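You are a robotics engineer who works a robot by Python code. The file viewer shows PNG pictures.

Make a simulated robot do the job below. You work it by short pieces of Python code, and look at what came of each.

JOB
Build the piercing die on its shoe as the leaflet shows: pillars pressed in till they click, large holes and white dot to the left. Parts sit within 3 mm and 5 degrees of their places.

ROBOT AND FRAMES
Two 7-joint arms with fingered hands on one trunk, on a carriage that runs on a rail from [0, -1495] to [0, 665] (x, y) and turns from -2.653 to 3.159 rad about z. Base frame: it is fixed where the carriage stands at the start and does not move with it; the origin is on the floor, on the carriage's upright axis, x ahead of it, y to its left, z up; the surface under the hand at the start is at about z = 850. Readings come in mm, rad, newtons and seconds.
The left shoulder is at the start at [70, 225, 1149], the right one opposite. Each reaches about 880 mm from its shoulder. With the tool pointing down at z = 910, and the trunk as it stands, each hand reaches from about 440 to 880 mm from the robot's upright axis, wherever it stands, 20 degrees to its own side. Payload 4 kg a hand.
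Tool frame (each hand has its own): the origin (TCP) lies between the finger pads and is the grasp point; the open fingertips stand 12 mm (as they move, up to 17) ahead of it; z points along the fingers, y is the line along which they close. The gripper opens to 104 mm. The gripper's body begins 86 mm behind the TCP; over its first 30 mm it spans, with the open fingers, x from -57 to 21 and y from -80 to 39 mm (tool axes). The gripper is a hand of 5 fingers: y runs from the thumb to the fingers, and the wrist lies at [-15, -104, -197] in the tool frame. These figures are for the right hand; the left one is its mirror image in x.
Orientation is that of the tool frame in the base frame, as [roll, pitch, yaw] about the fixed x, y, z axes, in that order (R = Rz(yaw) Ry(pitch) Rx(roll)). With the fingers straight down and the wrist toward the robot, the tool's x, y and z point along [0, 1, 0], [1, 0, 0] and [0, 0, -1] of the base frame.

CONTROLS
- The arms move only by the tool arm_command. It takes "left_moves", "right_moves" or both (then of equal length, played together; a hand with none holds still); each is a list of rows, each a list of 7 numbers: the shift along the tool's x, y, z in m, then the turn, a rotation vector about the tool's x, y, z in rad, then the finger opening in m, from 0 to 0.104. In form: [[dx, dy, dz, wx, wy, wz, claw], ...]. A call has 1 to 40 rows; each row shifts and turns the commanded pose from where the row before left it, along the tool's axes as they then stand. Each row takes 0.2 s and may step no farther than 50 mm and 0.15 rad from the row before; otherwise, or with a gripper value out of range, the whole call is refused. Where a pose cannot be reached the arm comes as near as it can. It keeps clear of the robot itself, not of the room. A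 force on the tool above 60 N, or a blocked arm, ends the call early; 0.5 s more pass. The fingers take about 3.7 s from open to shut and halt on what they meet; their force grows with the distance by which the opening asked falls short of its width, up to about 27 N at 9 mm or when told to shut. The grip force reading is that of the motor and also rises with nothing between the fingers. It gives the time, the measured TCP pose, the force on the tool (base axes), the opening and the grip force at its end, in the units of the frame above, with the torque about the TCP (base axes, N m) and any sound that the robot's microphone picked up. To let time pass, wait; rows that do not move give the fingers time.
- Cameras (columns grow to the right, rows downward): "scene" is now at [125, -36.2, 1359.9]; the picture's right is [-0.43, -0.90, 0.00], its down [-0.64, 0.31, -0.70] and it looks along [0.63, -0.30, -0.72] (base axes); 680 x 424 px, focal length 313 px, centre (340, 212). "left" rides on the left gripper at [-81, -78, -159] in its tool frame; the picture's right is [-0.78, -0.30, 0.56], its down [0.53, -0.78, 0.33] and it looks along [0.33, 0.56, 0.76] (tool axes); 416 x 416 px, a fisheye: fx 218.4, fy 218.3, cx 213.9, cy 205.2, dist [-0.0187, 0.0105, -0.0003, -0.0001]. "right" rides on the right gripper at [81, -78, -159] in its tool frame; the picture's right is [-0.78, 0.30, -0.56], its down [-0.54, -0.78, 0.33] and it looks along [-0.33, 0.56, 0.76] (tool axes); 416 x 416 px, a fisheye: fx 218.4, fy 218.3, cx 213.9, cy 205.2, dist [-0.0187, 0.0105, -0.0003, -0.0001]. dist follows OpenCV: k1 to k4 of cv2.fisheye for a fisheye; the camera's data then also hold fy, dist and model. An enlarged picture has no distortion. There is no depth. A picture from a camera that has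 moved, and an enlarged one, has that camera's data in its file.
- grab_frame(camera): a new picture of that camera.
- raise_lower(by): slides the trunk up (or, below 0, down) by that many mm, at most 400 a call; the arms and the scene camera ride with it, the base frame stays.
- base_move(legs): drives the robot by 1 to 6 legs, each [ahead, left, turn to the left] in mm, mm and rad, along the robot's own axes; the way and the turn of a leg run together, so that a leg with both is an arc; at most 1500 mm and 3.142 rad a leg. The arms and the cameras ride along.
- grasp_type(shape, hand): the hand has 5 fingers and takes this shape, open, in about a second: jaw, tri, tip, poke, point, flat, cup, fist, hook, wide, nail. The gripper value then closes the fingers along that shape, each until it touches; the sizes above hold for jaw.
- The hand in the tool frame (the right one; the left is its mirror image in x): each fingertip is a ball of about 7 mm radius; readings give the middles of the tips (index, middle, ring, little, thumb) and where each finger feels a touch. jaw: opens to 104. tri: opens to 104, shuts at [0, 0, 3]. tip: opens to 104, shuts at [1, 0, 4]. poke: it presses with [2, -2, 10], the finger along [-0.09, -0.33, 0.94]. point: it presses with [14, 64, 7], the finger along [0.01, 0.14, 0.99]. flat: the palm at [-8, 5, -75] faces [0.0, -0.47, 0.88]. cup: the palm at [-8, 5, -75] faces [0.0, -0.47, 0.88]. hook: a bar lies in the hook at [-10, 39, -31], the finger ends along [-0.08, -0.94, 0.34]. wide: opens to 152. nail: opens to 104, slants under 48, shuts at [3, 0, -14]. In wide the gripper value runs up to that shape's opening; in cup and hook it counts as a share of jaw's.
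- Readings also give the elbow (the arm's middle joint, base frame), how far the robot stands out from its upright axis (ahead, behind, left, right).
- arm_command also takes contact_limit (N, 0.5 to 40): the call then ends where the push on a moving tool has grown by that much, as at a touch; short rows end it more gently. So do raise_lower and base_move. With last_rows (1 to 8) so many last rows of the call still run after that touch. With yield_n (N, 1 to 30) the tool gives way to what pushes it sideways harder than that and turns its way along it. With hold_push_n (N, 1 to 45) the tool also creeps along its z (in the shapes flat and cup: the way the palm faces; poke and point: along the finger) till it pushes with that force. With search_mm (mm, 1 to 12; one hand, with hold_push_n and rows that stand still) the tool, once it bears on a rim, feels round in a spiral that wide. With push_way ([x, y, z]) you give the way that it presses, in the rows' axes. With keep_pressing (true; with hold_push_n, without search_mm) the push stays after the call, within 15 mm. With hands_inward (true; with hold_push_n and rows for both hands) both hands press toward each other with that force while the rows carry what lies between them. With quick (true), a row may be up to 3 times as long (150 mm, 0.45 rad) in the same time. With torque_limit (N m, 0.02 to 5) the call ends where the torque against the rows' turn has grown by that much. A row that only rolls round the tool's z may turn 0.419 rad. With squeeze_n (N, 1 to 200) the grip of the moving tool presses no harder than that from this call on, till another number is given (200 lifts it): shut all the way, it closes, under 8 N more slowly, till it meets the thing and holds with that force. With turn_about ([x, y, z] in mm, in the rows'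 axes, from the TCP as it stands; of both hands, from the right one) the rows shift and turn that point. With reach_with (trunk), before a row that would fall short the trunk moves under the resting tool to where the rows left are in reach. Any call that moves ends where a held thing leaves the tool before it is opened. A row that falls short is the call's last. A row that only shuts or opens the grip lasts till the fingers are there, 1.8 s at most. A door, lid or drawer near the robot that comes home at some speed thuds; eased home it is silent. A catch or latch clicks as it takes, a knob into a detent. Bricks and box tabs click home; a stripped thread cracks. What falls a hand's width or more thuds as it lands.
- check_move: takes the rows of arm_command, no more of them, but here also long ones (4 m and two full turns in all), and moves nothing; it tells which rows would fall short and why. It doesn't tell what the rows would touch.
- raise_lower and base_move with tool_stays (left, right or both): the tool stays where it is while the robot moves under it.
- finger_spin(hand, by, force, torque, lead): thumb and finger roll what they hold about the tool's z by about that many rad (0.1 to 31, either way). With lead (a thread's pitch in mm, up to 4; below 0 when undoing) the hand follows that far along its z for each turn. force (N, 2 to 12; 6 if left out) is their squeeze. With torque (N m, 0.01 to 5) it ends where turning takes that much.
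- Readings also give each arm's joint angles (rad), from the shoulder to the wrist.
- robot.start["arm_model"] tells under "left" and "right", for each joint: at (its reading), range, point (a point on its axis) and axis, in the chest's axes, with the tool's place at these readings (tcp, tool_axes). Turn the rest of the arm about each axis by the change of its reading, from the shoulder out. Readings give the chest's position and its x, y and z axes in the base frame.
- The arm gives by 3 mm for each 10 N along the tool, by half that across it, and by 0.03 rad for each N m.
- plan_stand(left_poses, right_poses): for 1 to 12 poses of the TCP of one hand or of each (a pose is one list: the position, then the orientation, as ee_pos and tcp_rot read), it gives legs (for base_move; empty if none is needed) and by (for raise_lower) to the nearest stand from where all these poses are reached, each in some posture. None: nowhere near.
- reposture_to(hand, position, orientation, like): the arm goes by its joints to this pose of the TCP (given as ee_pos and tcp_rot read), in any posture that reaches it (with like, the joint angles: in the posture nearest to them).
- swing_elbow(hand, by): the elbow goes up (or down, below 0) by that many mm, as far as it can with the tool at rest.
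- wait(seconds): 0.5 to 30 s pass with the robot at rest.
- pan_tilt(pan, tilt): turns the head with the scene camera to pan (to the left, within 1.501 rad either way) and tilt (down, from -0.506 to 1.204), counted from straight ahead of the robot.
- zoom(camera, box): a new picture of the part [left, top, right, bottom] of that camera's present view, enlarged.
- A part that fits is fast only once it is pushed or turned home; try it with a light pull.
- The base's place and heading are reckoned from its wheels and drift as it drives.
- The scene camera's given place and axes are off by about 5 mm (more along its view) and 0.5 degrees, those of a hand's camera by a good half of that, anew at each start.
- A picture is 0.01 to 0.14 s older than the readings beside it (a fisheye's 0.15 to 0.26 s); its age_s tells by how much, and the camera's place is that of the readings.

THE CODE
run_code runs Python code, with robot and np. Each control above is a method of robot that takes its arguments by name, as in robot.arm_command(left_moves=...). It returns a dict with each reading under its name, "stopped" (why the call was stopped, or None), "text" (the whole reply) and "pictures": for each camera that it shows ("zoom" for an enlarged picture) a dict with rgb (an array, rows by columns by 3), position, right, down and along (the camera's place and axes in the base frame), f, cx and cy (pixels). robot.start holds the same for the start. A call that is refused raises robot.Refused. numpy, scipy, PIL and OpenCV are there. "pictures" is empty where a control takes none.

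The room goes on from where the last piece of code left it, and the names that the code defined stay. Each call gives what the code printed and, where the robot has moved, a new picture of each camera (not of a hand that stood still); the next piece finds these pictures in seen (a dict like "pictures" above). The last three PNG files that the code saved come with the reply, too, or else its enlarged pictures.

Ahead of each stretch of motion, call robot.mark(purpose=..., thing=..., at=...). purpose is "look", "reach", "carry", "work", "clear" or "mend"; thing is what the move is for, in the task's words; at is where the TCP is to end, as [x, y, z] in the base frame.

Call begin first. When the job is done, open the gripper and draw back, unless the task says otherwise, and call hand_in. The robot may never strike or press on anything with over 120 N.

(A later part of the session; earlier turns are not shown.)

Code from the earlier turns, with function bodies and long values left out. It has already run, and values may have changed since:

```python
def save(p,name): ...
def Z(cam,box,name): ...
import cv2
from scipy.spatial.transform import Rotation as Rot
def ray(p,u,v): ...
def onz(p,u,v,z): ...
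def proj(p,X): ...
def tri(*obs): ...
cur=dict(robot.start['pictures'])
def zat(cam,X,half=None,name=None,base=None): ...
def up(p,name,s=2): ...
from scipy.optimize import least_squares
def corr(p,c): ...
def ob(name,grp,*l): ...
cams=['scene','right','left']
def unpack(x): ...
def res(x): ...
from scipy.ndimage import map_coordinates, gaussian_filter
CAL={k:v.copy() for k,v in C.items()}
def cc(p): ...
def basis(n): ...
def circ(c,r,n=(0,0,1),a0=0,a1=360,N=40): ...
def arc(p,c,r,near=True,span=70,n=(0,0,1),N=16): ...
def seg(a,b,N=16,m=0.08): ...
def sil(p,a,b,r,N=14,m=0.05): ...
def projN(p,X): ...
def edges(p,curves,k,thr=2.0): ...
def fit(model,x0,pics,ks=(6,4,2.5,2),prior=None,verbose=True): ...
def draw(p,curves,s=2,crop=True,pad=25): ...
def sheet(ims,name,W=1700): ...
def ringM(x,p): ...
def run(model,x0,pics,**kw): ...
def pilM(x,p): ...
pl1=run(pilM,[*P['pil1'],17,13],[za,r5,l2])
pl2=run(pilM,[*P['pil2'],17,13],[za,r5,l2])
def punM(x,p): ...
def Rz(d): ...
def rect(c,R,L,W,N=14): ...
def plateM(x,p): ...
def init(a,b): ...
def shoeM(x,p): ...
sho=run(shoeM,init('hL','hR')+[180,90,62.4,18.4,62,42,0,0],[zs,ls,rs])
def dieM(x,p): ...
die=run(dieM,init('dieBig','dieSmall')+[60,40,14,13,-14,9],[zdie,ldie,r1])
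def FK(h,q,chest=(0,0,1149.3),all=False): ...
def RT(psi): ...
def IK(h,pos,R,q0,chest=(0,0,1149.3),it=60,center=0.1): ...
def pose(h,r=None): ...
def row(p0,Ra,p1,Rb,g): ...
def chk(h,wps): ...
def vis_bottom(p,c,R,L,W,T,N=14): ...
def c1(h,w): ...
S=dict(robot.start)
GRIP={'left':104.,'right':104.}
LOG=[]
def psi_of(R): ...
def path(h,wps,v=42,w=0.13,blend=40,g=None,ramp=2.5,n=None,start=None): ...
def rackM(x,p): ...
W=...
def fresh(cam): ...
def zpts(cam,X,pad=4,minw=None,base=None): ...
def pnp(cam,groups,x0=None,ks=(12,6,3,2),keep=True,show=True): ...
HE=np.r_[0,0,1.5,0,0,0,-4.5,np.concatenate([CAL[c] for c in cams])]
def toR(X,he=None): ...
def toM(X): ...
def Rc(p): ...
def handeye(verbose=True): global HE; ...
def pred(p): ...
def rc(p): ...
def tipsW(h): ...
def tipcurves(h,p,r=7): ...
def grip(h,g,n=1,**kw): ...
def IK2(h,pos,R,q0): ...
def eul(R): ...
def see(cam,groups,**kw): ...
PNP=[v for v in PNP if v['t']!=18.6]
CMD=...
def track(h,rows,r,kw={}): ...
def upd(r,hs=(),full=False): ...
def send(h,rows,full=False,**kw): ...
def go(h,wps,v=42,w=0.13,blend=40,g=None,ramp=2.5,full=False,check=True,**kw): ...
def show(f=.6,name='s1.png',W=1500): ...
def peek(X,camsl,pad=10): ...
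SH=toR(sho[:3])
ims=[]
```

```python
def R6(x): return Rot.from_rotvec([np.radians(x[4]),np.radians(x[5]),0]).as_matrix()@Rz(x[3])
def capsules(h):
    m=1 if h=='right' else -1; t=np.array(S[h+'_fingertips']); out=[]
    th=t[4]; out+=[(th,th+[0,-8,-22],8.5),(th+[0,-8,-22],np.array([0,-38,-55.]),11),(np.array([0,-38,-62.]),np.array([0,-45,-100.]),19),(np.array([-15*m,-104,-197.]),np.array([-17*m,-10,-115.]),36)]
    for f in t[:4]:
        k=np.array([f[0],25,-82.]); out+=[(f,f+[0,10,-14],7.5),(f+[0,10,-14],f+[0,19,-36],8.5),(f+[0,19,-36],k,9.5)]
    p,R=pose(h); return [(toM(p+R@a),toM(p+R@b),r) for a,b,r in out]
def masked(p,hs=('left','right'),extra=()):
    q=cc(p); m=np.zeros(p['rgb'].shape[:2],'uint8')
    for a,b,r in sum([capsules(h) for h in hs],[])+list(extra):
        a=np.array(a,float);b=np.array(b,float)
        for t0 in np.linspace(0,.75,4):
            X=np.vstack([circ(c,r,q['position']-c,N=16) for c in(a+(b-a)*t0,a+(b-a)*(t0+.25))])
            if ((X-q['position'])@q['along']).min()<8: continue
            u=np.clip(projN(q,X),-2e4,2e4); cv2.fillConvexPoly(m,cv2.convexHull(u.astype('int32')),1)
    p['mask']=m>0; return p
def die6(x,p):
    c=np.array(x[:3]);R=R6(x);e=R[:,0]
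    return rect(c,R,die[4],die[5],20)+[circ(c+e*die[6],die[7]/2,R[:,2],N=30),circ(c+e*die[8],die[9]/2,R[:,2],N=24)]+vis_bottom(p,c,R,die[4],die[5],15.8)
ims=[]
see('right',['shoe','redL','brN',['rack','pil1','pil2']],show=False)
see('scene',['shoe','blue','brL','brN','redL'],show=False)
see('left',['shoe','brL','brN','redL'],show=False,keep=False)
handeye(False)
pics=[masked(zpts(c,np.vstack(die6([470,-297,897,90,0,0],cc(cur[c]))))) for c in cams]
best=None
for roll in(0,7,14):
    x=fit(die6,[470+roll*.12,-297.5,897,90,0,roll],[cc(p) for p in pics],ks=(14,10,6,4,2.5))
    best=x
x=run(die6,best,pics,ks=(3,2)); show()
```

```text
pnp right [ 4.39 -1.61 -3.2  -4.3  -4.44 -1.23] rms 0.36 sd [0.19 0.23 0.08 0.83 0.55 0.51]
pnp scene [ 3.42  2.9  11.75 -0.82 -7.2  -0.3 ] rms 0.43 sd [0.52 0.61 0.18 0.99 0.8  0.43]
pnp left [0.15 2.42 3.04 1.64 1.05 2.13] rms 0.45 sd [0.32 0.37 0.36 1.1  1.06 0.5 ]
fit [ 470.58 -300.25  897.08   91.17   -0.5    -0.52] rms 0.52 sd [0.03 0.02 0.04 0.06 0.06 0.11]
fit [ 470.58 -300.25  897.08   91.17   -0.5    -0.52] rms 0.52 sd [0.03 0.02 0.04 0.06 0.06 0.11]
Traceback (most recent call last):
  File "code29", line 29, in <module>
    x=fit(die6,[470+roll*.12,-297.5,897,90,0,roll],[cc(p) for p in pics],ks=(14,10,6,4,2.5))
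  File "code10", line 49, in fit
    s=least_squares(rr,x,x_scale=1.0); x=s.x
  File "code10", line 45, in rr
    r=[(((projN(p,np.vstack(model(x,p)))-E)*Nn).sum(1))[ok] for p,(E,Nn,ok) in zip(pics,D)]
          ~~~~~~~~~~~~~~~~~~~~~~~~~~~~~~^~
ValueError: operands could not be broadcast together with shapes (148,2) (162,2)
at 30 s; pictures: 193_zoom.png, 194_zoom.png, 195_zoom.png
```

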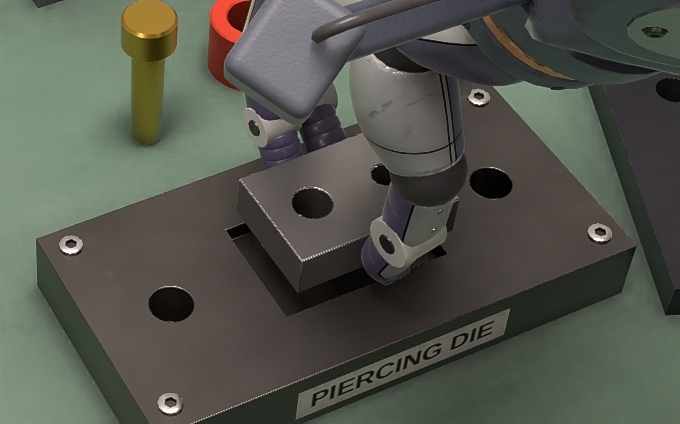

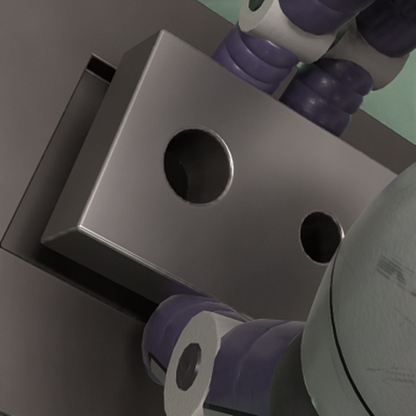

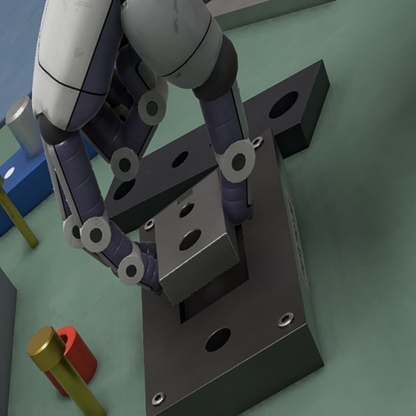

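```python
EXTRA=[]
def pnp(cam,groups,x0=None,ks=(12,6,3,2),keep=True,show=False,pr=(2,2,2,5,5,5)):
    b=cur[cam]; pics=[]
    for g in groups:
        g=[g] if isinstance(g,str) else g
        cv=sum([W[n](cc(b)) for n in g],[])
        try: p=masked(zpts(cam,np.vstack(cv)),extra=EXTRA)
        except Exception as e: print('skip',g); continue
        p['cv']=cv; p['sm']=gaussian_filter(p['rgb'].astype(float),(0.7,0.7,0)); pics.append(p)
    x=np.array(CAL[cam] if x0 is None else x0,float); xp=x.copy()
    for k in ks:
        D=[edges(corr(p,x),p['cv'],k) for p in pics]
        def rr(x):
            r=np.concatenate([(((projN(corr(p,x),np.vstack(p['cv']))-E)*Nn).sum(1))[ok] for p,(E,Nn,ok) in zip(pics,D)])
            return np.r_[np.sign(r)*np.sqrt(2*np.log1p(0.5*(r/(0.2*k))**2))*0.2*k,(x-xp)/pr]
        s=least_squares(rr,x); x=s.x
    cov=np.linalg.inv(s.jac.T@s.jac)*1.5**2
    print('pnp',cam,x,'d',x-xp,'rms %.2f'%np.sqrt(np.mean(s.fun**2)))
    if show: ims.extend(draw(corr(p,x),p['cv']) for p in pics)
    if keep:
        PNP[:]=[v for v in PNP if not(v['cam']==cam and v['t']==S['time_s'])]
        PNP.append(dict(cam=cam,p={k:b[k] for k in('position','right','down','along')},x=x,cov=cov,t=S['time_s']))
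    return x
def draw(p,curves,s=2,crop=True,pad=25,c2=()):
    im=cv2.resize(p['rgb'].astype('uint8'),None,fx=s,fy=s,interpolation=cv2.INTER_CUBIC); al=[]; H,Wd=p['rgb'].shape[:2]
    for cs,col in((curves,(0,255,255)),(c2,(255,255,0))):
      for c in cs:
        u=projN(p,c)*s; al.append(u)
        for a in u:
            if not(0<=a[0]<Wd*s and 0<=a[1]<H*s): continue
            if p.get('mask') is not None and p['mask'][int(a[1]/s),int(a[0]/s)]: continue
            cv2.circle(im,(int((a[0]-.5)*16),int((a[1]-.5)*16)),18,col,-1,cv2.LINE_AA,4)
    if crop:
        al=np.vstack(al); a=np.maximum(al.min(0)-pad*s,0).astype(int); b=np.maximum(al.max(0)+pad*s,0).astype(int); im=im[a[1]:b[1],a[0]:b[0]]
    return im
W['pocket']=lambda p:rect(sho[:3]+Rz(sho[3])@[sho[10],sho[11],0],Rz(sho[3]),sho[8],sho[9],24)
HL=sho[:3]+Rz(sho[3])[:,0]*sho[6]; HR=sho[:3]-Rz(sho[3])[:,0]*sho[6]
W['holeL']=lambda p:[circ(HL,7.4)]; W['holeR']=lambda p:[circ(HR,7.4)]
ims=[]
EXTRA=[((470,-280,889),(470,-320,889),21)]
see('right',['shoe','holeL','redL','brN',['rack','pil1','pil2']])
see('scene',['shoe','blue','brL','brN','redL','rack','grey'])
see('left',['shoe','brL','brN','redL'],keep=False)
handeye(False)
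x=fit(die6,best,[cc(p) for p in pics],ks=(5,3,2))
for p in pics: ims.append(draw(cc(p),die6(x,cc(p)),c2=W['pocket'](p)+W['holeL'](p)))
show()
```

```text
pnp right [ 4.38 -1.63 -3.12 -4.25 -4.66 -1.37] d [ 1.36 -0.16 -0.56 -0.54 -1.64 -0.63] rms 0.34
pnp scene [ 2.9   1.82 11.72 -2.58 -6.35 -0.59] d [ 0.12 -0.24 -0.09 -0.38 -0.18  0.04] rms 0.36
pnp left [0.26 2.38 3.04 1.59 0.73 2.18] d [-0.28 -0.65  0.02  0.08  0.81 -0.17] rms 0.45
fit [ 470.57 -300.21  897.13   91.17   -0.53   -0.44] rms 0.48 sd [0.03 0.03 0.04 0.06 0.07 0.12]
at 30 s; pictures: s1.png
```

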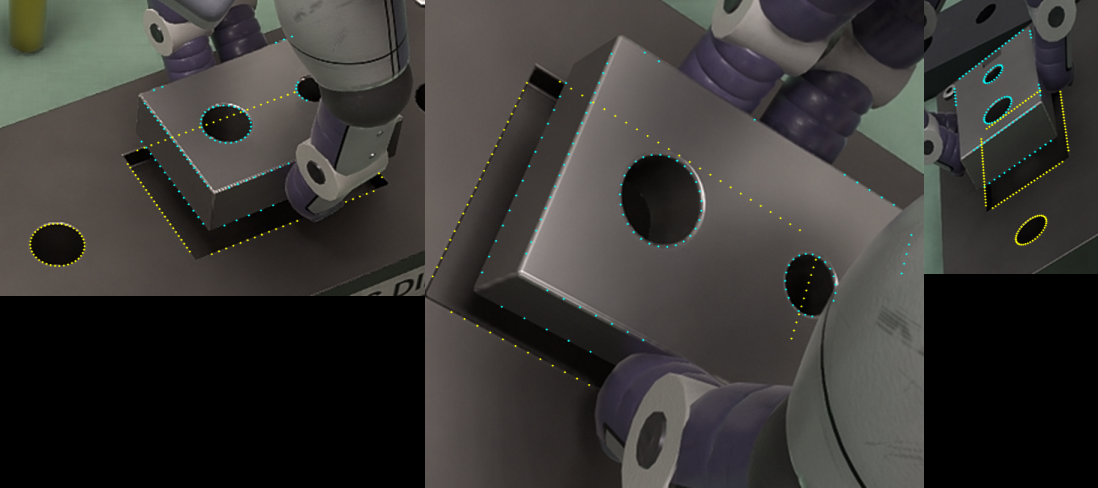

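```python
def nudge(h,ds,n=3,g=None,**kw):
    # ds: list of cumulative [dx,dy,dz,dyaw,(rx,ry deg)] in base axes from the commanded pose
    p0,Ra=CMD[h]; p,R=p0,Ra; rows=[]; prev=np.zeros(6)
    for j,d in enumerate(ds):
        d=np.r_[d,np.zeros(6-len(d))]; k=n[j] if hasattr(n,'__len__') else n
        for t in np.arange(1,k+1)/k:
            x=prev+(d-prev)*t; p1=p0+x[:3]; R1=Rot.from_rotvec(np.radians([x[4],x[5],x[3]])).as_matrix()@Ra
            rows.append(row(p,R,p1,R1,GRIP[h] if g is None else g)); p,R=p1,R1
        prev=d
    return send(h,rows,**kw)
nudge('right',[(-0.75,2.7,-6.3,-1.2)],n=4)
ims=[]
see('right',['shoe','holeL','redL','brN',['rack','pil1','pil2']])
see('scene',['shoe','blue','brL','brN','redL','rack','grey'],keep=False)
see('left',['shoe','brL','brN','redL'],keep=False)
pics=[masked(zpts(c,np.vstack(die6([470,-297,891,90,0,0],cc(cur[c]))))) for c in cams]
x=fit(die6,[469.85,-297.5,890.8,90,-.5,-.5],[cc(p) for p in pics],ks=(8,5,3,2))
for p in pics: ims.append(draw(cc(p),die6(x,cc(p)),c2=W['pocket'](p)))
show(.5)
```

```text
t 30.9 stopped None [] chest [1.0, 0.1, 1148.7]
right [ 470.3 -294.7  889.6] cmd [ 469.6 -293.8  889.7] psi -1.08 zax [-3.  2.] F [0.3, -0.3, -2.8] T [0.01, 0.0, -0.02] w 35.0 gf 10.1
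  tips [[8.0, 24.2, 3.5], [-9.0, 24.6, 4.0], [0.4, -25.6, 2.5]] [('right_touch', [[8.3, 19.8, 4.2], [-9.4, 20.2, 3.9], None, None, [0.2, -20.0, 3.3]])]
pnp right [ 4.3  -0.55 -2.71 -3.78 -5.31 -1.63] d [ 1.25  0.97 -0.21 -0.03 -2.19 -0.84] rms 0.33
pnp scene [ 2.81  1.86 11.69 -2.58 -6.31 -0.66] d [ 0.05 -0.09 -0.12 -0.2  -0.19 -0.03] rms 0.37
pnp left [-0.1   2.54  3.2   1.58  1.38  2.22] d [-0.6  -0.5   0.16  0.07  1.44 -0.13] rms 0.44
fit [ 469.16 -296.99  892.37   89.62    0.47   -0.44] rms 0.49 sd [0.03 0.02 0.04 0.06 0.06 0.13]
at 31 s; pictures: scene, right, s1.png
```

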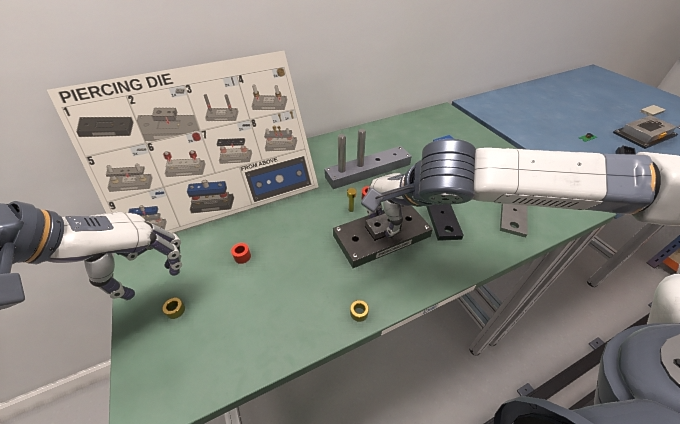

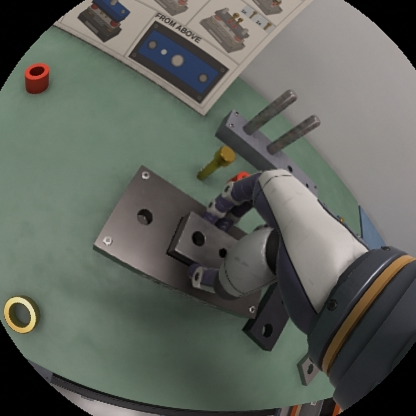

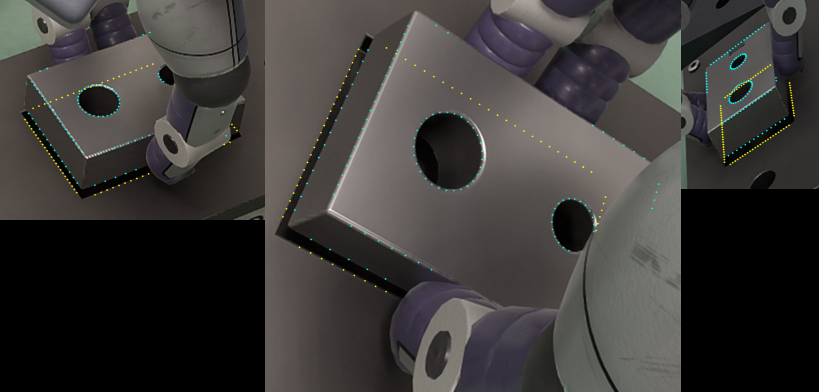

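```python
nudge('right',[(0.5,-0.6,-2,0.25),(0.5,-0.6,-9,0.25)],n=[2,6],contact_limit=4)
ims=[]
EXTRA=[((470,-280,880),(470,-320,880),21)]
see('right',['shoe','holeL','redL','brN',['rack','pil1','pil2']])
see('scene',['shoe','blue','brL','brN','redL','rack','grey'],keep=False)
see('left',['shoe','brL','brN','redL'],keep=False)
z=S['right_ee_pos'][2]+2
pics=[masked(zpts(c,np.vstack(die6([470,-297,z,90,0,0],cc(cur[c]))))) for c in cams]
x=fit(die6,[469.85,-297.5,z,90,0,0],[cc(p) for p in pics],ks=(8,5,3,2))
for p in pics: ims.append(draw(cc(p),die6(x,cc(p))[:6],c2=W['pocket'](p)))
show(.5)
```

```text
t 32.6 stopped stopped in row 6 (right hand): the force on the tool changed by as much as was asked; the commanded pose now lies on the row's line, as far along as the tool got ["stopped in row 6 (right hand): the force on the tool changed by as much as was asked; the commanded pose now lies on the row's line, as far along as the tool got"] chest [0.9, 0.2, 1148.5]
right [ 470.  -293.7  886.4] cmd [ 470.  -293.7  886.4] psi -1.08 zax [-1.  4.] F [-0.4, 0.0, -1.6] T [0.02, -0.03, 0.04] w 34.4 gf 10.0
  tips [[8.0, 24.2, 3.5], [-9.0, 24.6, 4.0], [0.4, -25.6, 2.5]] [('right_touch', [[8.5, 19.1, 3.1], [-8.9, 20.3, 4.5], None, None, [-0.1, -20.4, 2.6]])]
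pnp right [ 4.44 -2.53 -2.58 -4.46 -5.3  -0.46] d [ 1.4  -1.02 -0.09 -0.71 -2.18  0.34] rms 0.33
pnp scene [ 3.    1.98 11.77 -2.4  -6.48 -0.51] d [ 0.24  0.04 -0.04 -0.01 -0.36  0.12] rms 0.36
pnp left [-0.07  2.46  3.33  1.46  1.34  1.97] d [-0.58 -0.58  0.3  -0.06  1.41 -0.38] rms 0.44
fit [ 470.23 -297.37  888.14   89.92    0.65   -0.44] rms 0.46 sd [0.03 0.02 0.04 0.06 0.07 0.12]
at 33 s; pictures: scene, right, s1.png
```

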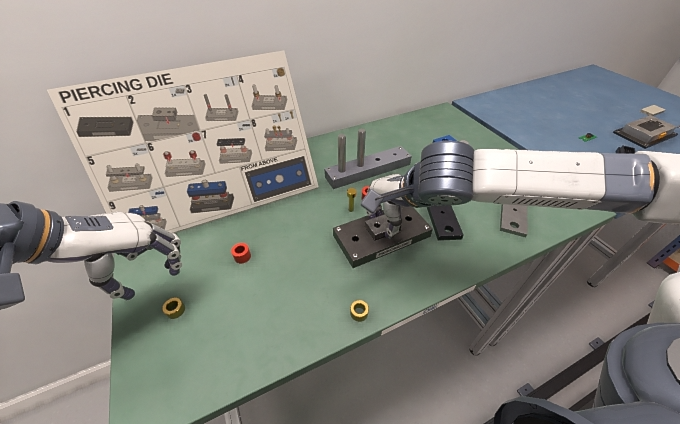

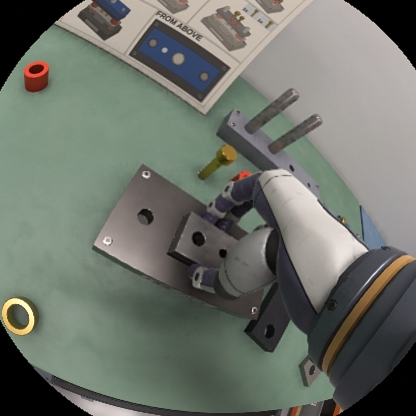

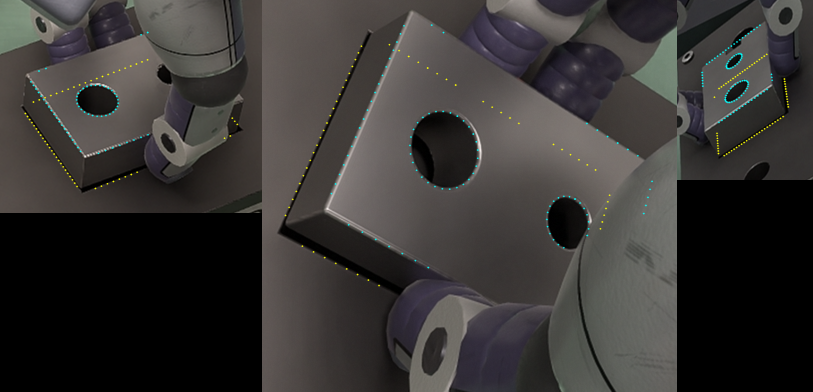

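```python
robot.mark(purpose='clear',thing='die block',at=[470,-294,886])
grip('right',0,3,squeeze_n=1)
grip('right',46,1)
ims=[]
see('right',['shoe','holeL','redL','brN',['rack','pil1','pil2']])
see('scene',['shoe','blue','brL','brN','redL','rack','grey'],keep=False)
see('left',['shoe','brL','brN','redL'],keep=False)
pics=[masked(zpts(c,np.vstack(die6([470,-297,883,90,0,0],cc(cur[c]))))) for c in cams]
x=fit(lambda x,p:die6(x,p)[:6],[469.85,-297.5,883,90,0,0],[cc(p) for p in pics],ks=(12,8,5,3,2))
for p in pics: ims.append(draw(cc(p),die6(x,cc(p))[:6],c2=W['pocket'](p)))
show(.5)
```

```text
t 33.7 stopped None [] chest [0.8, 0.2, 1148.6]
right [ 471.6 -293.3  887.7] cmd [ 470.  -293.7  886.4] psi -1.08 zax [-1.  2.] F [-0.5, -0.1, -1.1] T [-0.02, -0.02, 0.0] w 36.5 gf 1.4
  tips [[9.0, 25.4, 4.7], [-8.1, 26.1, 3.6], [0.5, -26.9, 3.2]] [('right_mean force', [-0.64, -0.23, -1.93]), ('right_touch', [[9.3, 19.1, 3.7], [-7.8, 20.0, 4.8], None, None, [0.1, -19.9, 2.8]])]
t 34.7 stopped None [] chest [0.7, 0.3, 1148.6]
right [ 471.1 -292.3  886.7] cmd [ 470.  -293.7  886.4] psi -1.08 zax [-1.  2.] F [-1.3, -0.2, 0.9] T [-0.05, 0.02, 0.0] w 45.2 gf 0.1
  tips [[8.4, 30.2, 4.2], [-7.8, 31.4, 3.8], [-0.4, -30.5, 3.4]] [('right_mean force', [0.22, 0.14, 0.5]), ('right_touch', [None, [-12.6, 29.7, 11.1], None, None, None])]
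pnp right [ 3.47 -2.01 -3.38 -2.89 -2.93 -1.16] d [ 0.42 -0.49 -0.89  0.86  0.2  -0.37] rms 0.32
pnp scene [ 2.99  2.08 11.65 -2.29 -6.45 -0.56] d [ 0.23  0.13 -0.16  0.1  -0.33  0.07] rms 0.36
pnp left [ 0.56  2.47  2.91  1.82 -0.8   2.36] d [ 0.05 -0.57 -0.12  0.31 -0.74  0.01] rms 0.45
fit [ 470.14 -296.51  885.74   90.68    5.42   -0.57] rms 0.44 sd [0.03 0.03 0.04 0.06 0.07 0.1 ]
at 35 s; pictures: scene, right, s1.png
```

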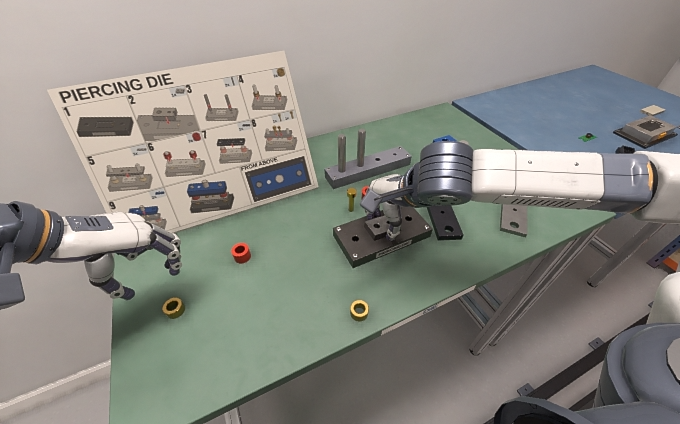

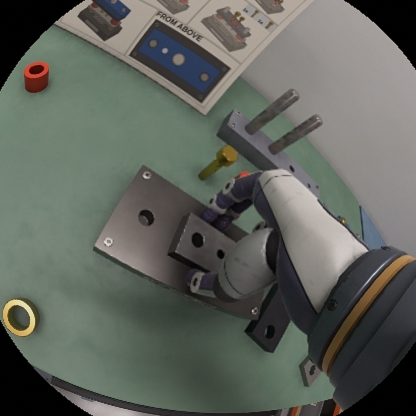

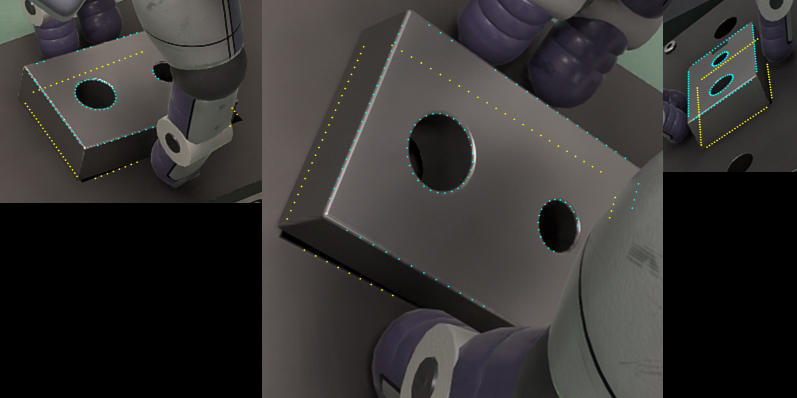

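```python
robot.mark(purpose='mend',thing='die block',at=[470,-297,887])
grip('right',0,1,squeeze_n=5)
nudge('right',[(-0.3,-3.0,0.3,0)],n=5)
def dielook():
    global x,pics,ims
    ims=[]
    see('right',['shoe','holeL','redL','brN',['rack','pil1','pil2']],keep=False)
    see('scene',['shoe','blue','brL','brN','redL','rack','grey'],keep=False)
    see('left',['shoe','brL','brN','redL'],keep=False)
    pics=[masked(zpts(c,np.vstack(die6([470,-297,884,90,0,0],cc(cur[c]))))) for c in cams]
    x=fit(lambda x,p:die6(x,p)[:6],[469.85,-298,884.5,90,2.5,0],[cc(p) for p in pics],ks=(12,8,5,3,2))
    for p in pics: ims.append(draw(cc(p),die6(x,cc(p))[:6],c2=W['pocket'](p)))
    show(.5)
dielook()
```

```text
t 36.1 stopped None [] chest [0.8, 0.4, 1148.6]
right [ 471.  -292.2  886.6] cmd [ 470.  -293.7  886.4] psi -1.08 zax [-3.  2.] F [0.2, 0.8, -0.9] T [0.02, -0.02, -0.01] w 36.3 gf 4.8
  tips [[7.9, 23.7, 4.4], [-9.2, 24.6, 4.3], [0.5, -26.1, 3.5]] [('right_mean force', [0.07, 0.03, 1.03]), ('right_touch', [[9.1, 20.7, 5.7], [-8.5, 19.1, 5.3], None, None, [-0.5, -21.4, 2.8]])]
t 38.2 stopped None [] chest [1.2, 0.3, 1148.6]
right [ 469.9 -296.3  887.5] cmd [ 469.7 -296.7  886.7] psi -1.08 zax [-1.  4.] F [0.5, 1.5, -1.4] T [0.03, -0.03, -0.03] w 36.7 gf 4.8
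  tips [[9.3, 24.2, 4.0], [-9.2, 24.6, 4.3], [1.5, -25.3, 3.7]] [('right_touch', [[8.7, 19.0, 4.0], [-9.0, 20.5, 4.6], None, None, [1.3, -21.0, 2.9]])]
pnp right [ 3.52 -0.91 -3.41 -3.9  -4.74 -1.75] d [ 0.46  0.59 -0.92 -0.15 -1.61 -0.96] rms 0.31
pnp scene [ 2.9   2.   11.71 -2.42 -6.39 -0.65] d [ 0.14  0.05 -0.11 -0.03 -0.27 -0.01] rms 0.37
pnp left [0.18 2.48 3.02 1.52 0.78 2.09] d [-0.32 -0.55 -0.01  0.01  0.85 -0.25] rms 0.44
fit [ 469.46 -299.65  886.62   90.32    7.17    0.06] rms 0.46 sd [0.03 0.03 0.05 0.06 0.06 0.12]
at 38 s; pictures: scene, right, s1.png
```

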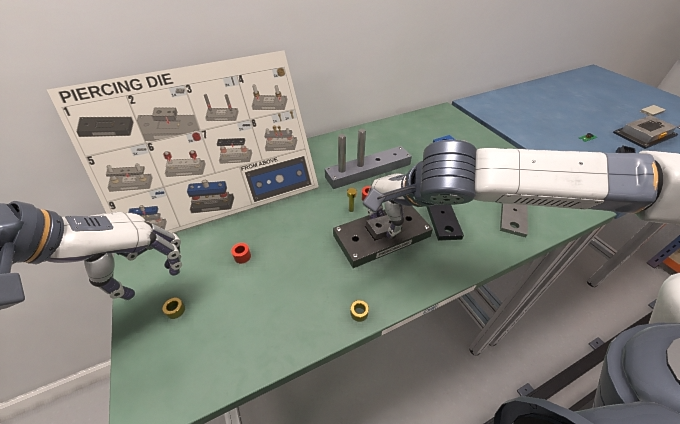

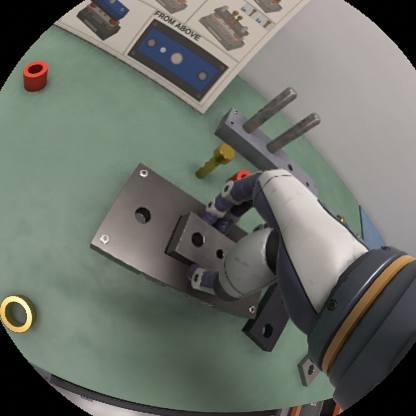

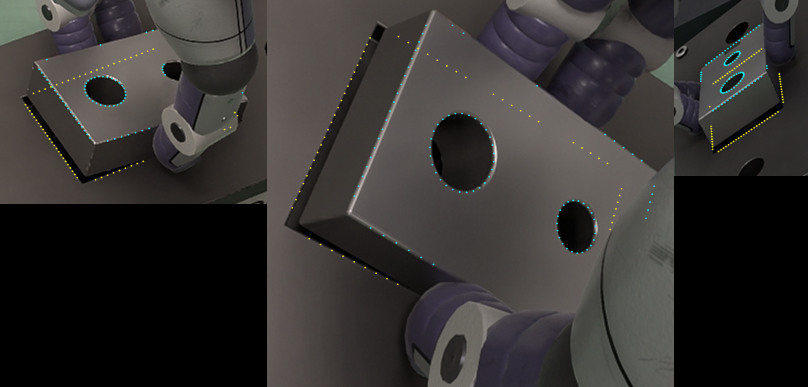

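```python
robot.mark(purpose='clear',thing='die block',at=[470,-297,887])
grip('right',46,1)
dielook()
```

```text
t 40.1 stopped None [] chest [0.8, 0.3, 1148.6]
right [ 469.7 -296.5  887.4] cmd [ 469.7 -296.7  886.7] psi -1.08 zax [-1.  2.] F [-0.9, -0.2, -0.4] T [-0.02, 0.0, 0.0] w 45.3 gf 0.0
  tips [[8.5, 29.1, 4.2], [-8.4, 29.8, 3.4], [-0.5, -31.3, 2.6]] [('right_mean force', [-0.04, 0.35, -0.67])]
pnp right [ 4.06 -1.42 -4.03 -3.9  -4.89 -1.56] d [ 1.    0.09 -1.53 -0.14 -1.76 -0.76] rms 0.31
pnp scene [ 2.83  1.93 11.68 -2.45 -6.3  -0.61] d [ 0.07 -0.02 -0.14 -0.06 -0.18  0.02] rms 0.37
pnp left [0.22 2.65 3.3  2.36 0.6  1.98] d [-0.29 -0.39  0.27  0.84  0.66 -0.37] rms 0.47
fit [ 469.42 -298.03  882.82   90.16   -0.4    -0.62] rms 0.43 sd [0.03 0.03 0.05 0.06 0.07 0.11]
at 40 s; pictures: scene, right, s1.png
```

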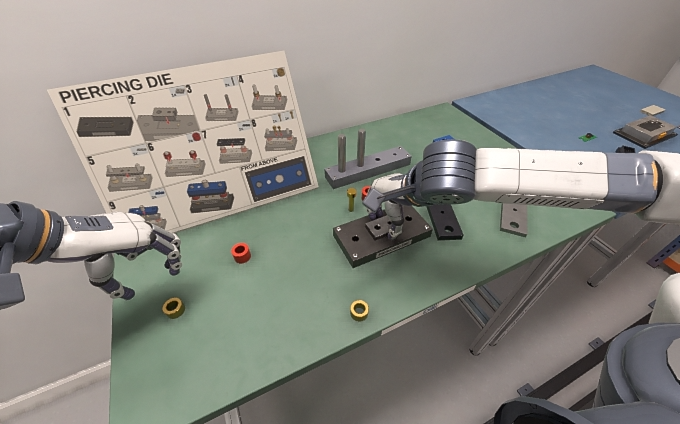

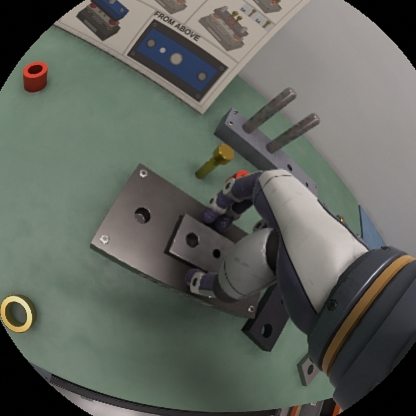

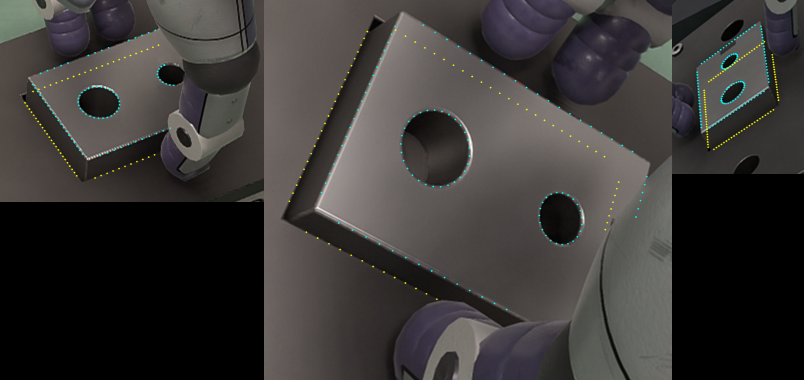

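```python
die[:4]=[469.45,-298.0,882.8,90.15]; EXTRA=[]
handeye(False); P2=toR(pl2[:3]); P1=toR(pl1[:3]); print(P1,P2,HE[:7])
robot.mark(purpose='reach',thing='pillar',at=[P2[0]-1,P2[1],952])
go('right',[(470,-297,960,0),(600,-345,1015,0),(P2[0]-1,P2[1],1015,0),(P2[0]-1,P2[1],952,0)],v=32,blend=[35,30,22],g=46)
ims=[]
see('right',['rack','redR','pil1','pil2','shoe'])
see('scene',['shoe','blue','brL','brN','redL','rack'],keep=False)
peek(toM(tipsW('right')[[0,1,4]]),['right','scene','left'],pad=20);show(.4)
```

```text
[ 670.91 -301.01  973.85] [ 671.01 -351.11  973.9 ] [ 0.63  1.16  1.46 -0.05 -0.14  2.5  -2.96]
t 43.1 stopped None [] chest [1.0, 0.3, 1148.6]
right [ 671.6 -350.2  950.5] cmd [ 670.  -351.1  952. ] psi 0.18 zax [ 1. -4.] F [0.3, 0.8, -0.2] T [0.0, -0.01, 0.03] w 45.4 gf 0.0
  tips [[8.5, 29.1, 4.2], [-8.4, 29.8, 3.4], [-0.5, -31.3, 2.6]] []
pnp right [ 6.29 -1.28 -2.58 -2.4  -3.9   0.38] d [ 2.01  0.36 -0.28  1.38 -0.12  1.28] rms 0.35
pnp scene [ 2.82  1.87 11.74 -2.59 -6.18 -0.6 ] d [ 0.06 -0.07 -0.08 -0.2  -0.06  0.03] rms 0.31
at 43 s; pictures: scene, right, s1.png
```

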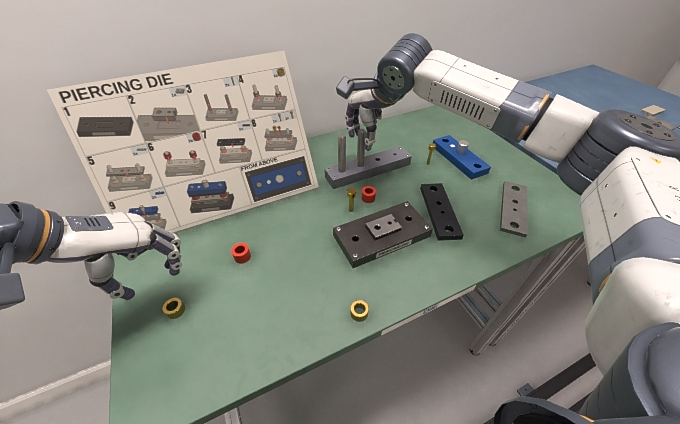

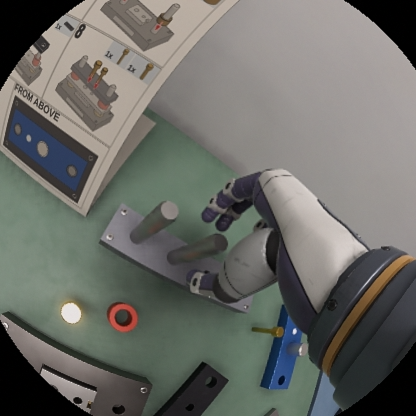

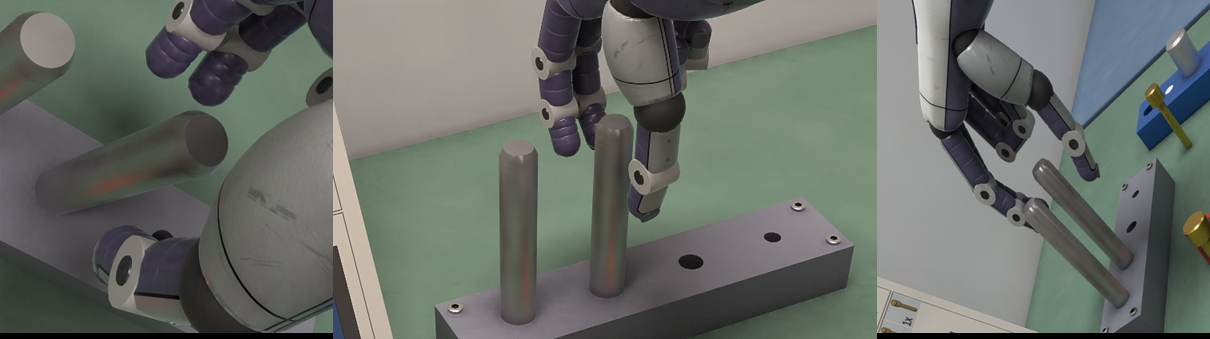

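```python
def mount(h):
    ps=[];Rs=[]
    for r in [robot.start]+LOG:
        if 'pictures' in r and h in r['pictures']:
            p,R=pose(h,r); c=r['pictures'][h]; ps.append(R.T@(c['position']-p)); Rs.append(R.T@Rc(c))
    return np.mean(ps,0),Rot.from_matrix(np.array(Rs)).mean().as_matrix(),np.std(ps,0)
def tcpV(h):
    m,Rm,_=mount(h); i=cams.index(h); o=HE[7+6*i:13+6*i]
    m=m+Rm@o[:3]; Rm=Rm@Rot.from_rotvec(o[3:]/1000).as_matrix()
    c=cc(cur[h]); R=Rc(c)@Rm.T; return c['position']-R@m/(1+HE[6]/1000),R
handeye(); print(mount('right')[0],mount('right')[2])
p,R=tcpV('right'); d=R.T@(np.r_[pl2[:2],p[2]]-p); print('pillar in tool',d,'tcp',toR(p))
if abs(d[0])<2.2 and abs(d[1]-1)<2.5:
    grip('right',0,2,squeeze_n=7)
    ims=[];peek(toM(tipsW('right')[[0,1,4]]),['right','scene','left'],pad=20);show(.4)
```

```text
T [ 0.81  1.21  1.39 -0.06  0.01  3.67 -3.  ] sd [0.34 0.32 0.86 0.46 0.48 1.04 0.64]
mounts [[ 3.06  1.22 12.71 -2.37 -8.63 -3.3 ]
 [ 3.92 -2.82 -3.04 -1.63 -4.93 -3.57]
 [ 0.29  2.17  2.73 -0.61 -1.19 -0.38]]
right 29.7 [ 0.55 -0.02 -0.48 -0.62 -0.89 -0.65]
scene 29.7 [ 0.14 -0.12 -0.1  -0.19 -0.24  0.03]
right 30.9 [ 0.46  1.07 -0.1  -0.15 -1.54 -0.91]
right 32.6 [ 0.61 -0.91  0.02 -0.83 -1.53  0.26]
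right 34.7 [-0.36 -0.38 -0.78  0.74  0.84 -0.44]
right 43.1 [ 1.55  0.22 -0.34  1.26 -0.13  1.12]
[  80.82  -77.69 -158.75] [0. 0. 0.]
pillar in tool [-1.21  0.17  0.  ] tcp [ 671.09 -349.62  950.7 ]
t 45.5 stopped None [] chest [0.7, 0.3, 1148.6]
right [ 671.1 -350.3  950.6] cmd [ 670.  -351.1  952. ] psi 0.07 zax [ 1. -4.] F [-0.7, -0.1, 0.4] T [0.01, -0.03, 0.0] w 7.2 gf 5.5
  tips [[10.0, 9.6, 5.6], [-9.5, 8.8, 4.5], [0.5, -16.3, 3.7]] [('right_mean force', [-0.01, -0.07, 0.11]), ('right_touch', [[6.9, 5.5, 4.8], [-5.5, 5.1, 4.5], None, None, [0.6, -9.9, 3.1]])]
at 45 s; pictures: scene, right, s1.png
```

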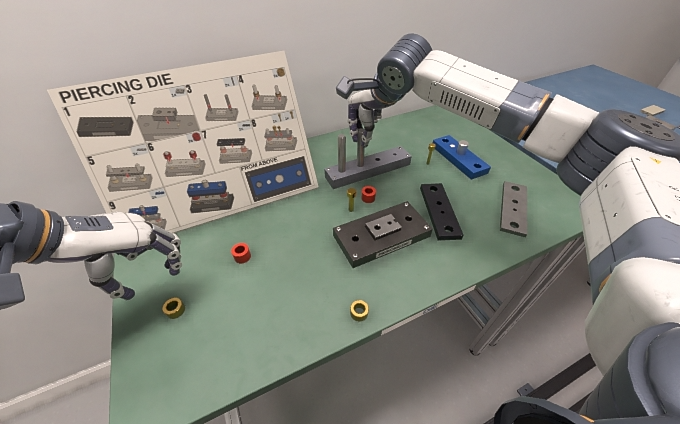

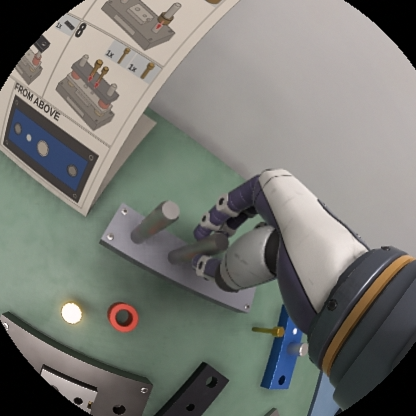

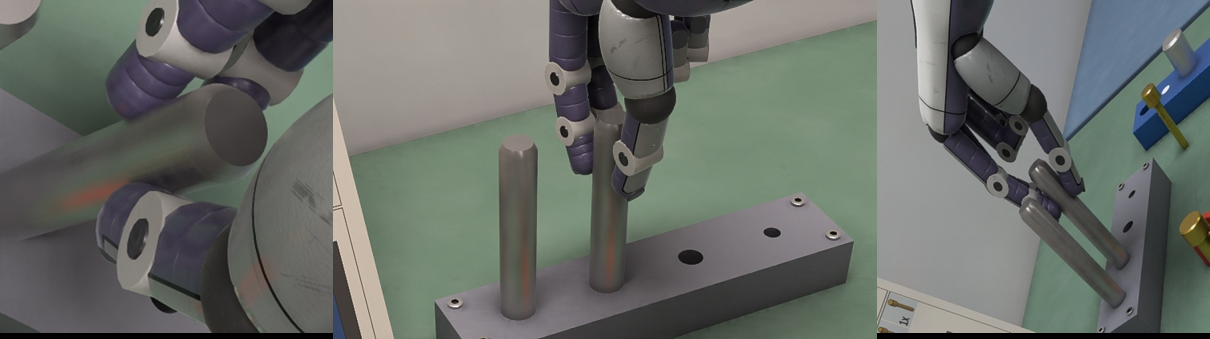

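```python
TL=toR(HL); TRr=toR(HR); print(TL,TRr)
robot.mark(purpose='carry',thing='pillar',at=[TL[0]+1,TL[1],948])
nudge('right',[(0,0,3),(0,0,30)],n=[2,5],squeeze_n=10)
t=S.get('right_touch'); 
if S['right_grip_width']>4 and t[0] and t[1] and t[4]:
    go('right',[(668,-351,1010,0),(600,-340,1030,0),(TL[0]+1,TL[1]-5,1025,0),(TL[0]+1,TL[1],978,0)],v=26,blend=[20,30,25],ramp=3)
ims=[];p=toM(pose('right')[0]);peek([p+[0,0,30],p-[0,0,110]],['right','scene','left'],pad=10);show(.5)
```

```text
[ 470.55 -234.33  874.07] [ 470.92 -358.48  874.08]
t 47.3 stopped None [] chest [1.0, 0.3, 1148.6]
right [ 669.7 -350.3  984. ] cmd [ 670.  -351.1  982. ] psi 0.07 zax [ 1. -4.] F [-0.7, -0.5, -2.3] T [-0.01, 0.03, -0.02] w 7.2 gf 9.9
  tips [[9.0, 10.1, 4.9], [-8.4, 8.8, 5.0], [0.6, -14.5, 3.0]] [('right_touch', [[5.6, 6.3, 5.7], [-6.0, 6.2, 3.5], None, None, [-0.3, -10.6, 2.7]])]
t 50.5 stopped None [] chest [-0.1, 0.6, 1146.8]
right [ 470.5 -235.1  976.8] cmd [ 471.6 -234.3  978. ] psi 0.07 zax [-1. -4.] F [0.3, -0.1, -2.5] T [-0.01, 0.02, 0.04] w 6.6 gf 9.7
  tips [[9.1, 9.1, 4.7], [-8.4, 8.8, 5.0], [-1.1, -14.2, 2.3]] [('right_touch', [[5.6, 5.6, 4.8], [-5.4, 6.2, 3.5], None, None, [-0.1, -10.0, 2.5]])]
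at 51 s; pictures: scene, right, s1.png
```

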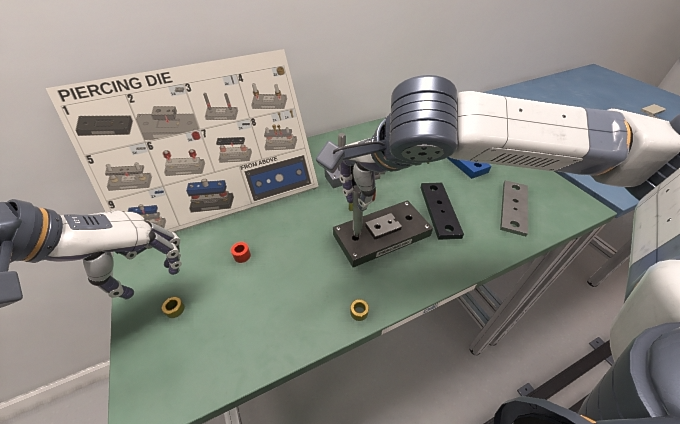

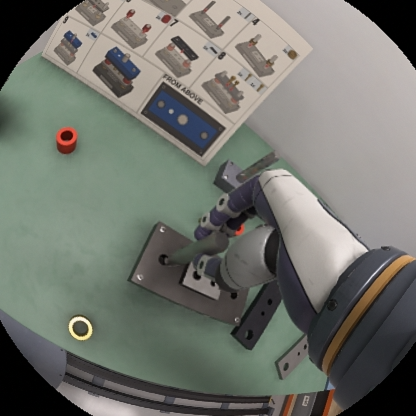

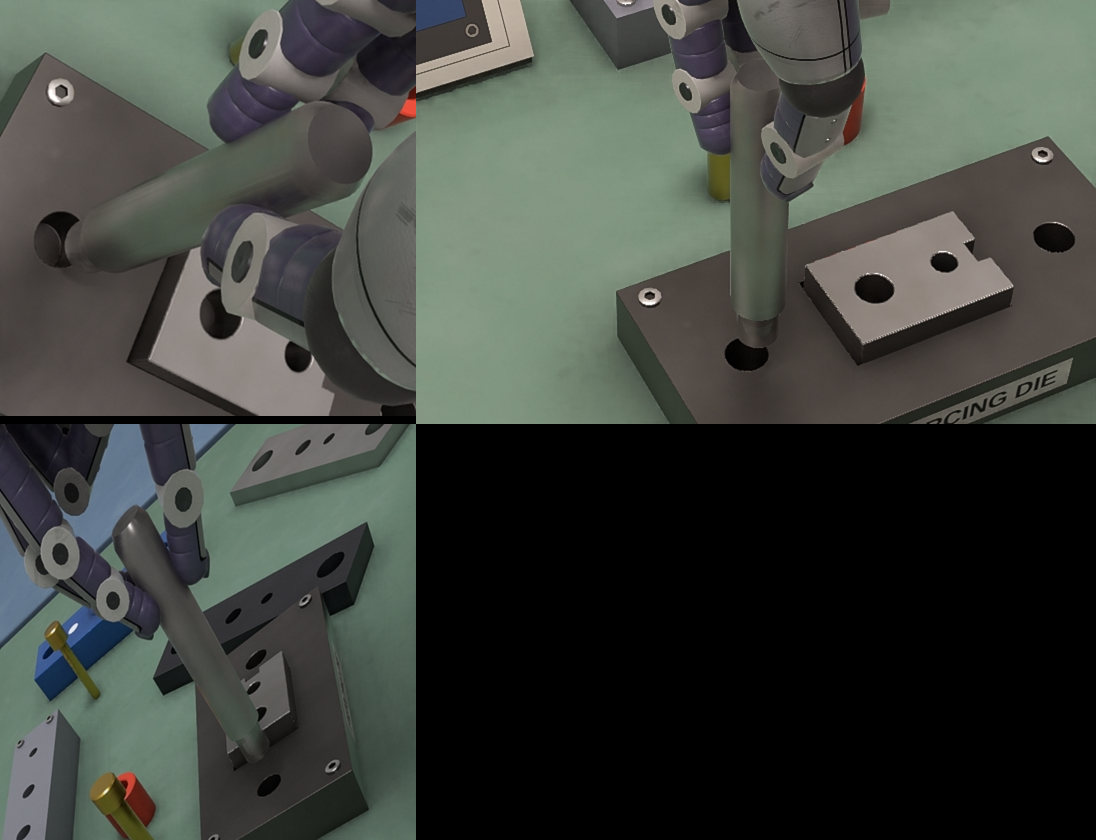

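```python
def ax(a,b): n=np.array([np.tan(np.radians(a)),np.tan(np.radians(b)),1]); return n/np.linalg.norm(n)
def pil5(x,p,spig=True):
    c=np.array(x[:3]); n=ax(x[3],x[4])
    o=sil(p,c,c+90*n,8.95,30,0.03)+[circ(c+96.5*n,7,n,N=30),arc(p,c,8.95,n=n)]
    if spig: o+=[arc(p,c-x[5]*n,6.3,n=n,span=55)]
    return o
def seeall(keep=True,R=('shoe','redL','brN','rack'),L=('shoe','brL','brN','redL'),Sc=('shoe','black','brL','brN','redL','grey','rack','blue')):
    see('right',[g for g in R if g in W],keep=keep); see('scene',[g for g in Sc if g in W],keep=False); see('left',[g for g in L if g in W],keep=False)
def pillook(x0,spig=True,hole='holeL',ks=(20,12,8,5,3,2)):
    global ims,pics,EXTRA
    EXTRA=[(np.array(x0[:3])-[0,0,10 if spig else -8],np.array(x0[:3])+[0,0,92],11)]+OTHER; seeall(); ims=[]
    pics=[masked(zpts(c,np.vstack(pil5(x0,cc(cur[c]),spig)+W[hole](None)),pad=6)) for c in cams]
    x=fit(lambda x,p:pil5(x,p,spig),x0,[cc(p) for p in pics],ks=ks)
    for p in pics: ims.append(draw(cc(p),pil5(x,cc(p),spig),c2=W[hole](p)))
    show(.55); return x
OTHER=[]
xp=pillook([469.5,-238,902.5,0,1.5,16]); print('foot',xp[:3]-xp[5]*ax(*xp[3:5]),'hole',HL,'tcp',tcpV('right')[0])
```

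```text
pnp right [ 5.54 -1.2  -5.21 -3.57 -3.21 -0.55] d [ 1.66  0.77 -2.45  0.09  0.56  0.19] rms 0.34
pnp scene [ 2.88  2.03 11.67 -2.26 -6.2  -0.55] d [ 0.12  0.08 -0.16  0.13 -0.09  0.07] rms 0.30
pnp left [0.13 2.43 3.41 2.13 0.84 2.19] d [-0.02 -0.48  0.12  0.75  0.79 -0.27] rms 0.43
fit [ 467.25 -237.38  906.32    2.12    0.72   16.35] rms 0.48 sd [0.03 0.04 0.04 0.05 0.06 0.1 ]
foot [ 466.65 -237.59  889.98] hole [ 469.97 -235.36  872.76] tcp [ 469.19 -236.37  978.88]
at 51 s; pictures: s1.png
```

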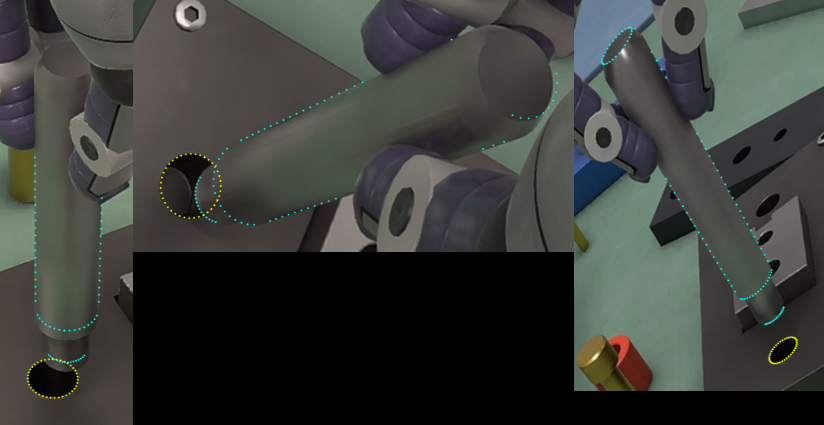

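```python
def score(model,x,pics):
    s=0
    for p in pics:
        cv=model(x,p); E,Nn,ok=edges(p,cv,2); r=((projN(p,np.vstack(cv))-E)*Nn).sum(1); s+=(np.exp(-0.5*(r/0.7)**2)*ok).sum()
    return s
def mfit(model,x0,pics,sd,N=14,ks=(8,5,3,2),prior=None):
    rng=np.random.default_rng(0); out=[]
    for i in range(N):
        try: x=fit(model,np.array(x0)+(rng.normal(size=len(x0))*sd if i else 0),pics,ks=ks,verbose=False,prior=prior)
        except ValueError: continue
        out.append((score(model,x,pics),x))
    out.sort(key=lambda a:-a[0])
    for s,x in out[:2]: print(round(s),x)
    return out[0][1]
def pil5(x,p,spig=True):
    c=np.array(x[:3]); n=ax(x[3],x[4])
    o=sil(p,c,c+90*n,8.95,30,0.03)+[circ(c+96.5*n,7,n,N=30),arc(p,c,8.95,n=n)]
    if spig: o+=[arc(p,c-x[5]*n,x[6],n=n,span=55)]
    return o
for p in pics: p['mask']=None
q=[cc(p) for p in pics]
xp=mfit(pil5,[467,-237.5,904,2,0.7,16,6],q,[1,1,2,.5,.5,1,0.1])
ims=[draw(p,pil5(xp,p),c2=W['holeL'](p)) for p in q]; show(.8)
```

```text
188 [ 467.37 -237.49  906.28    2.03    0.76   15.9     6.72]
183 [ 467.35 -237.49  906.4     1.56    1.16   15.92    6.88]
at 51 s; pictures: s1.png
```

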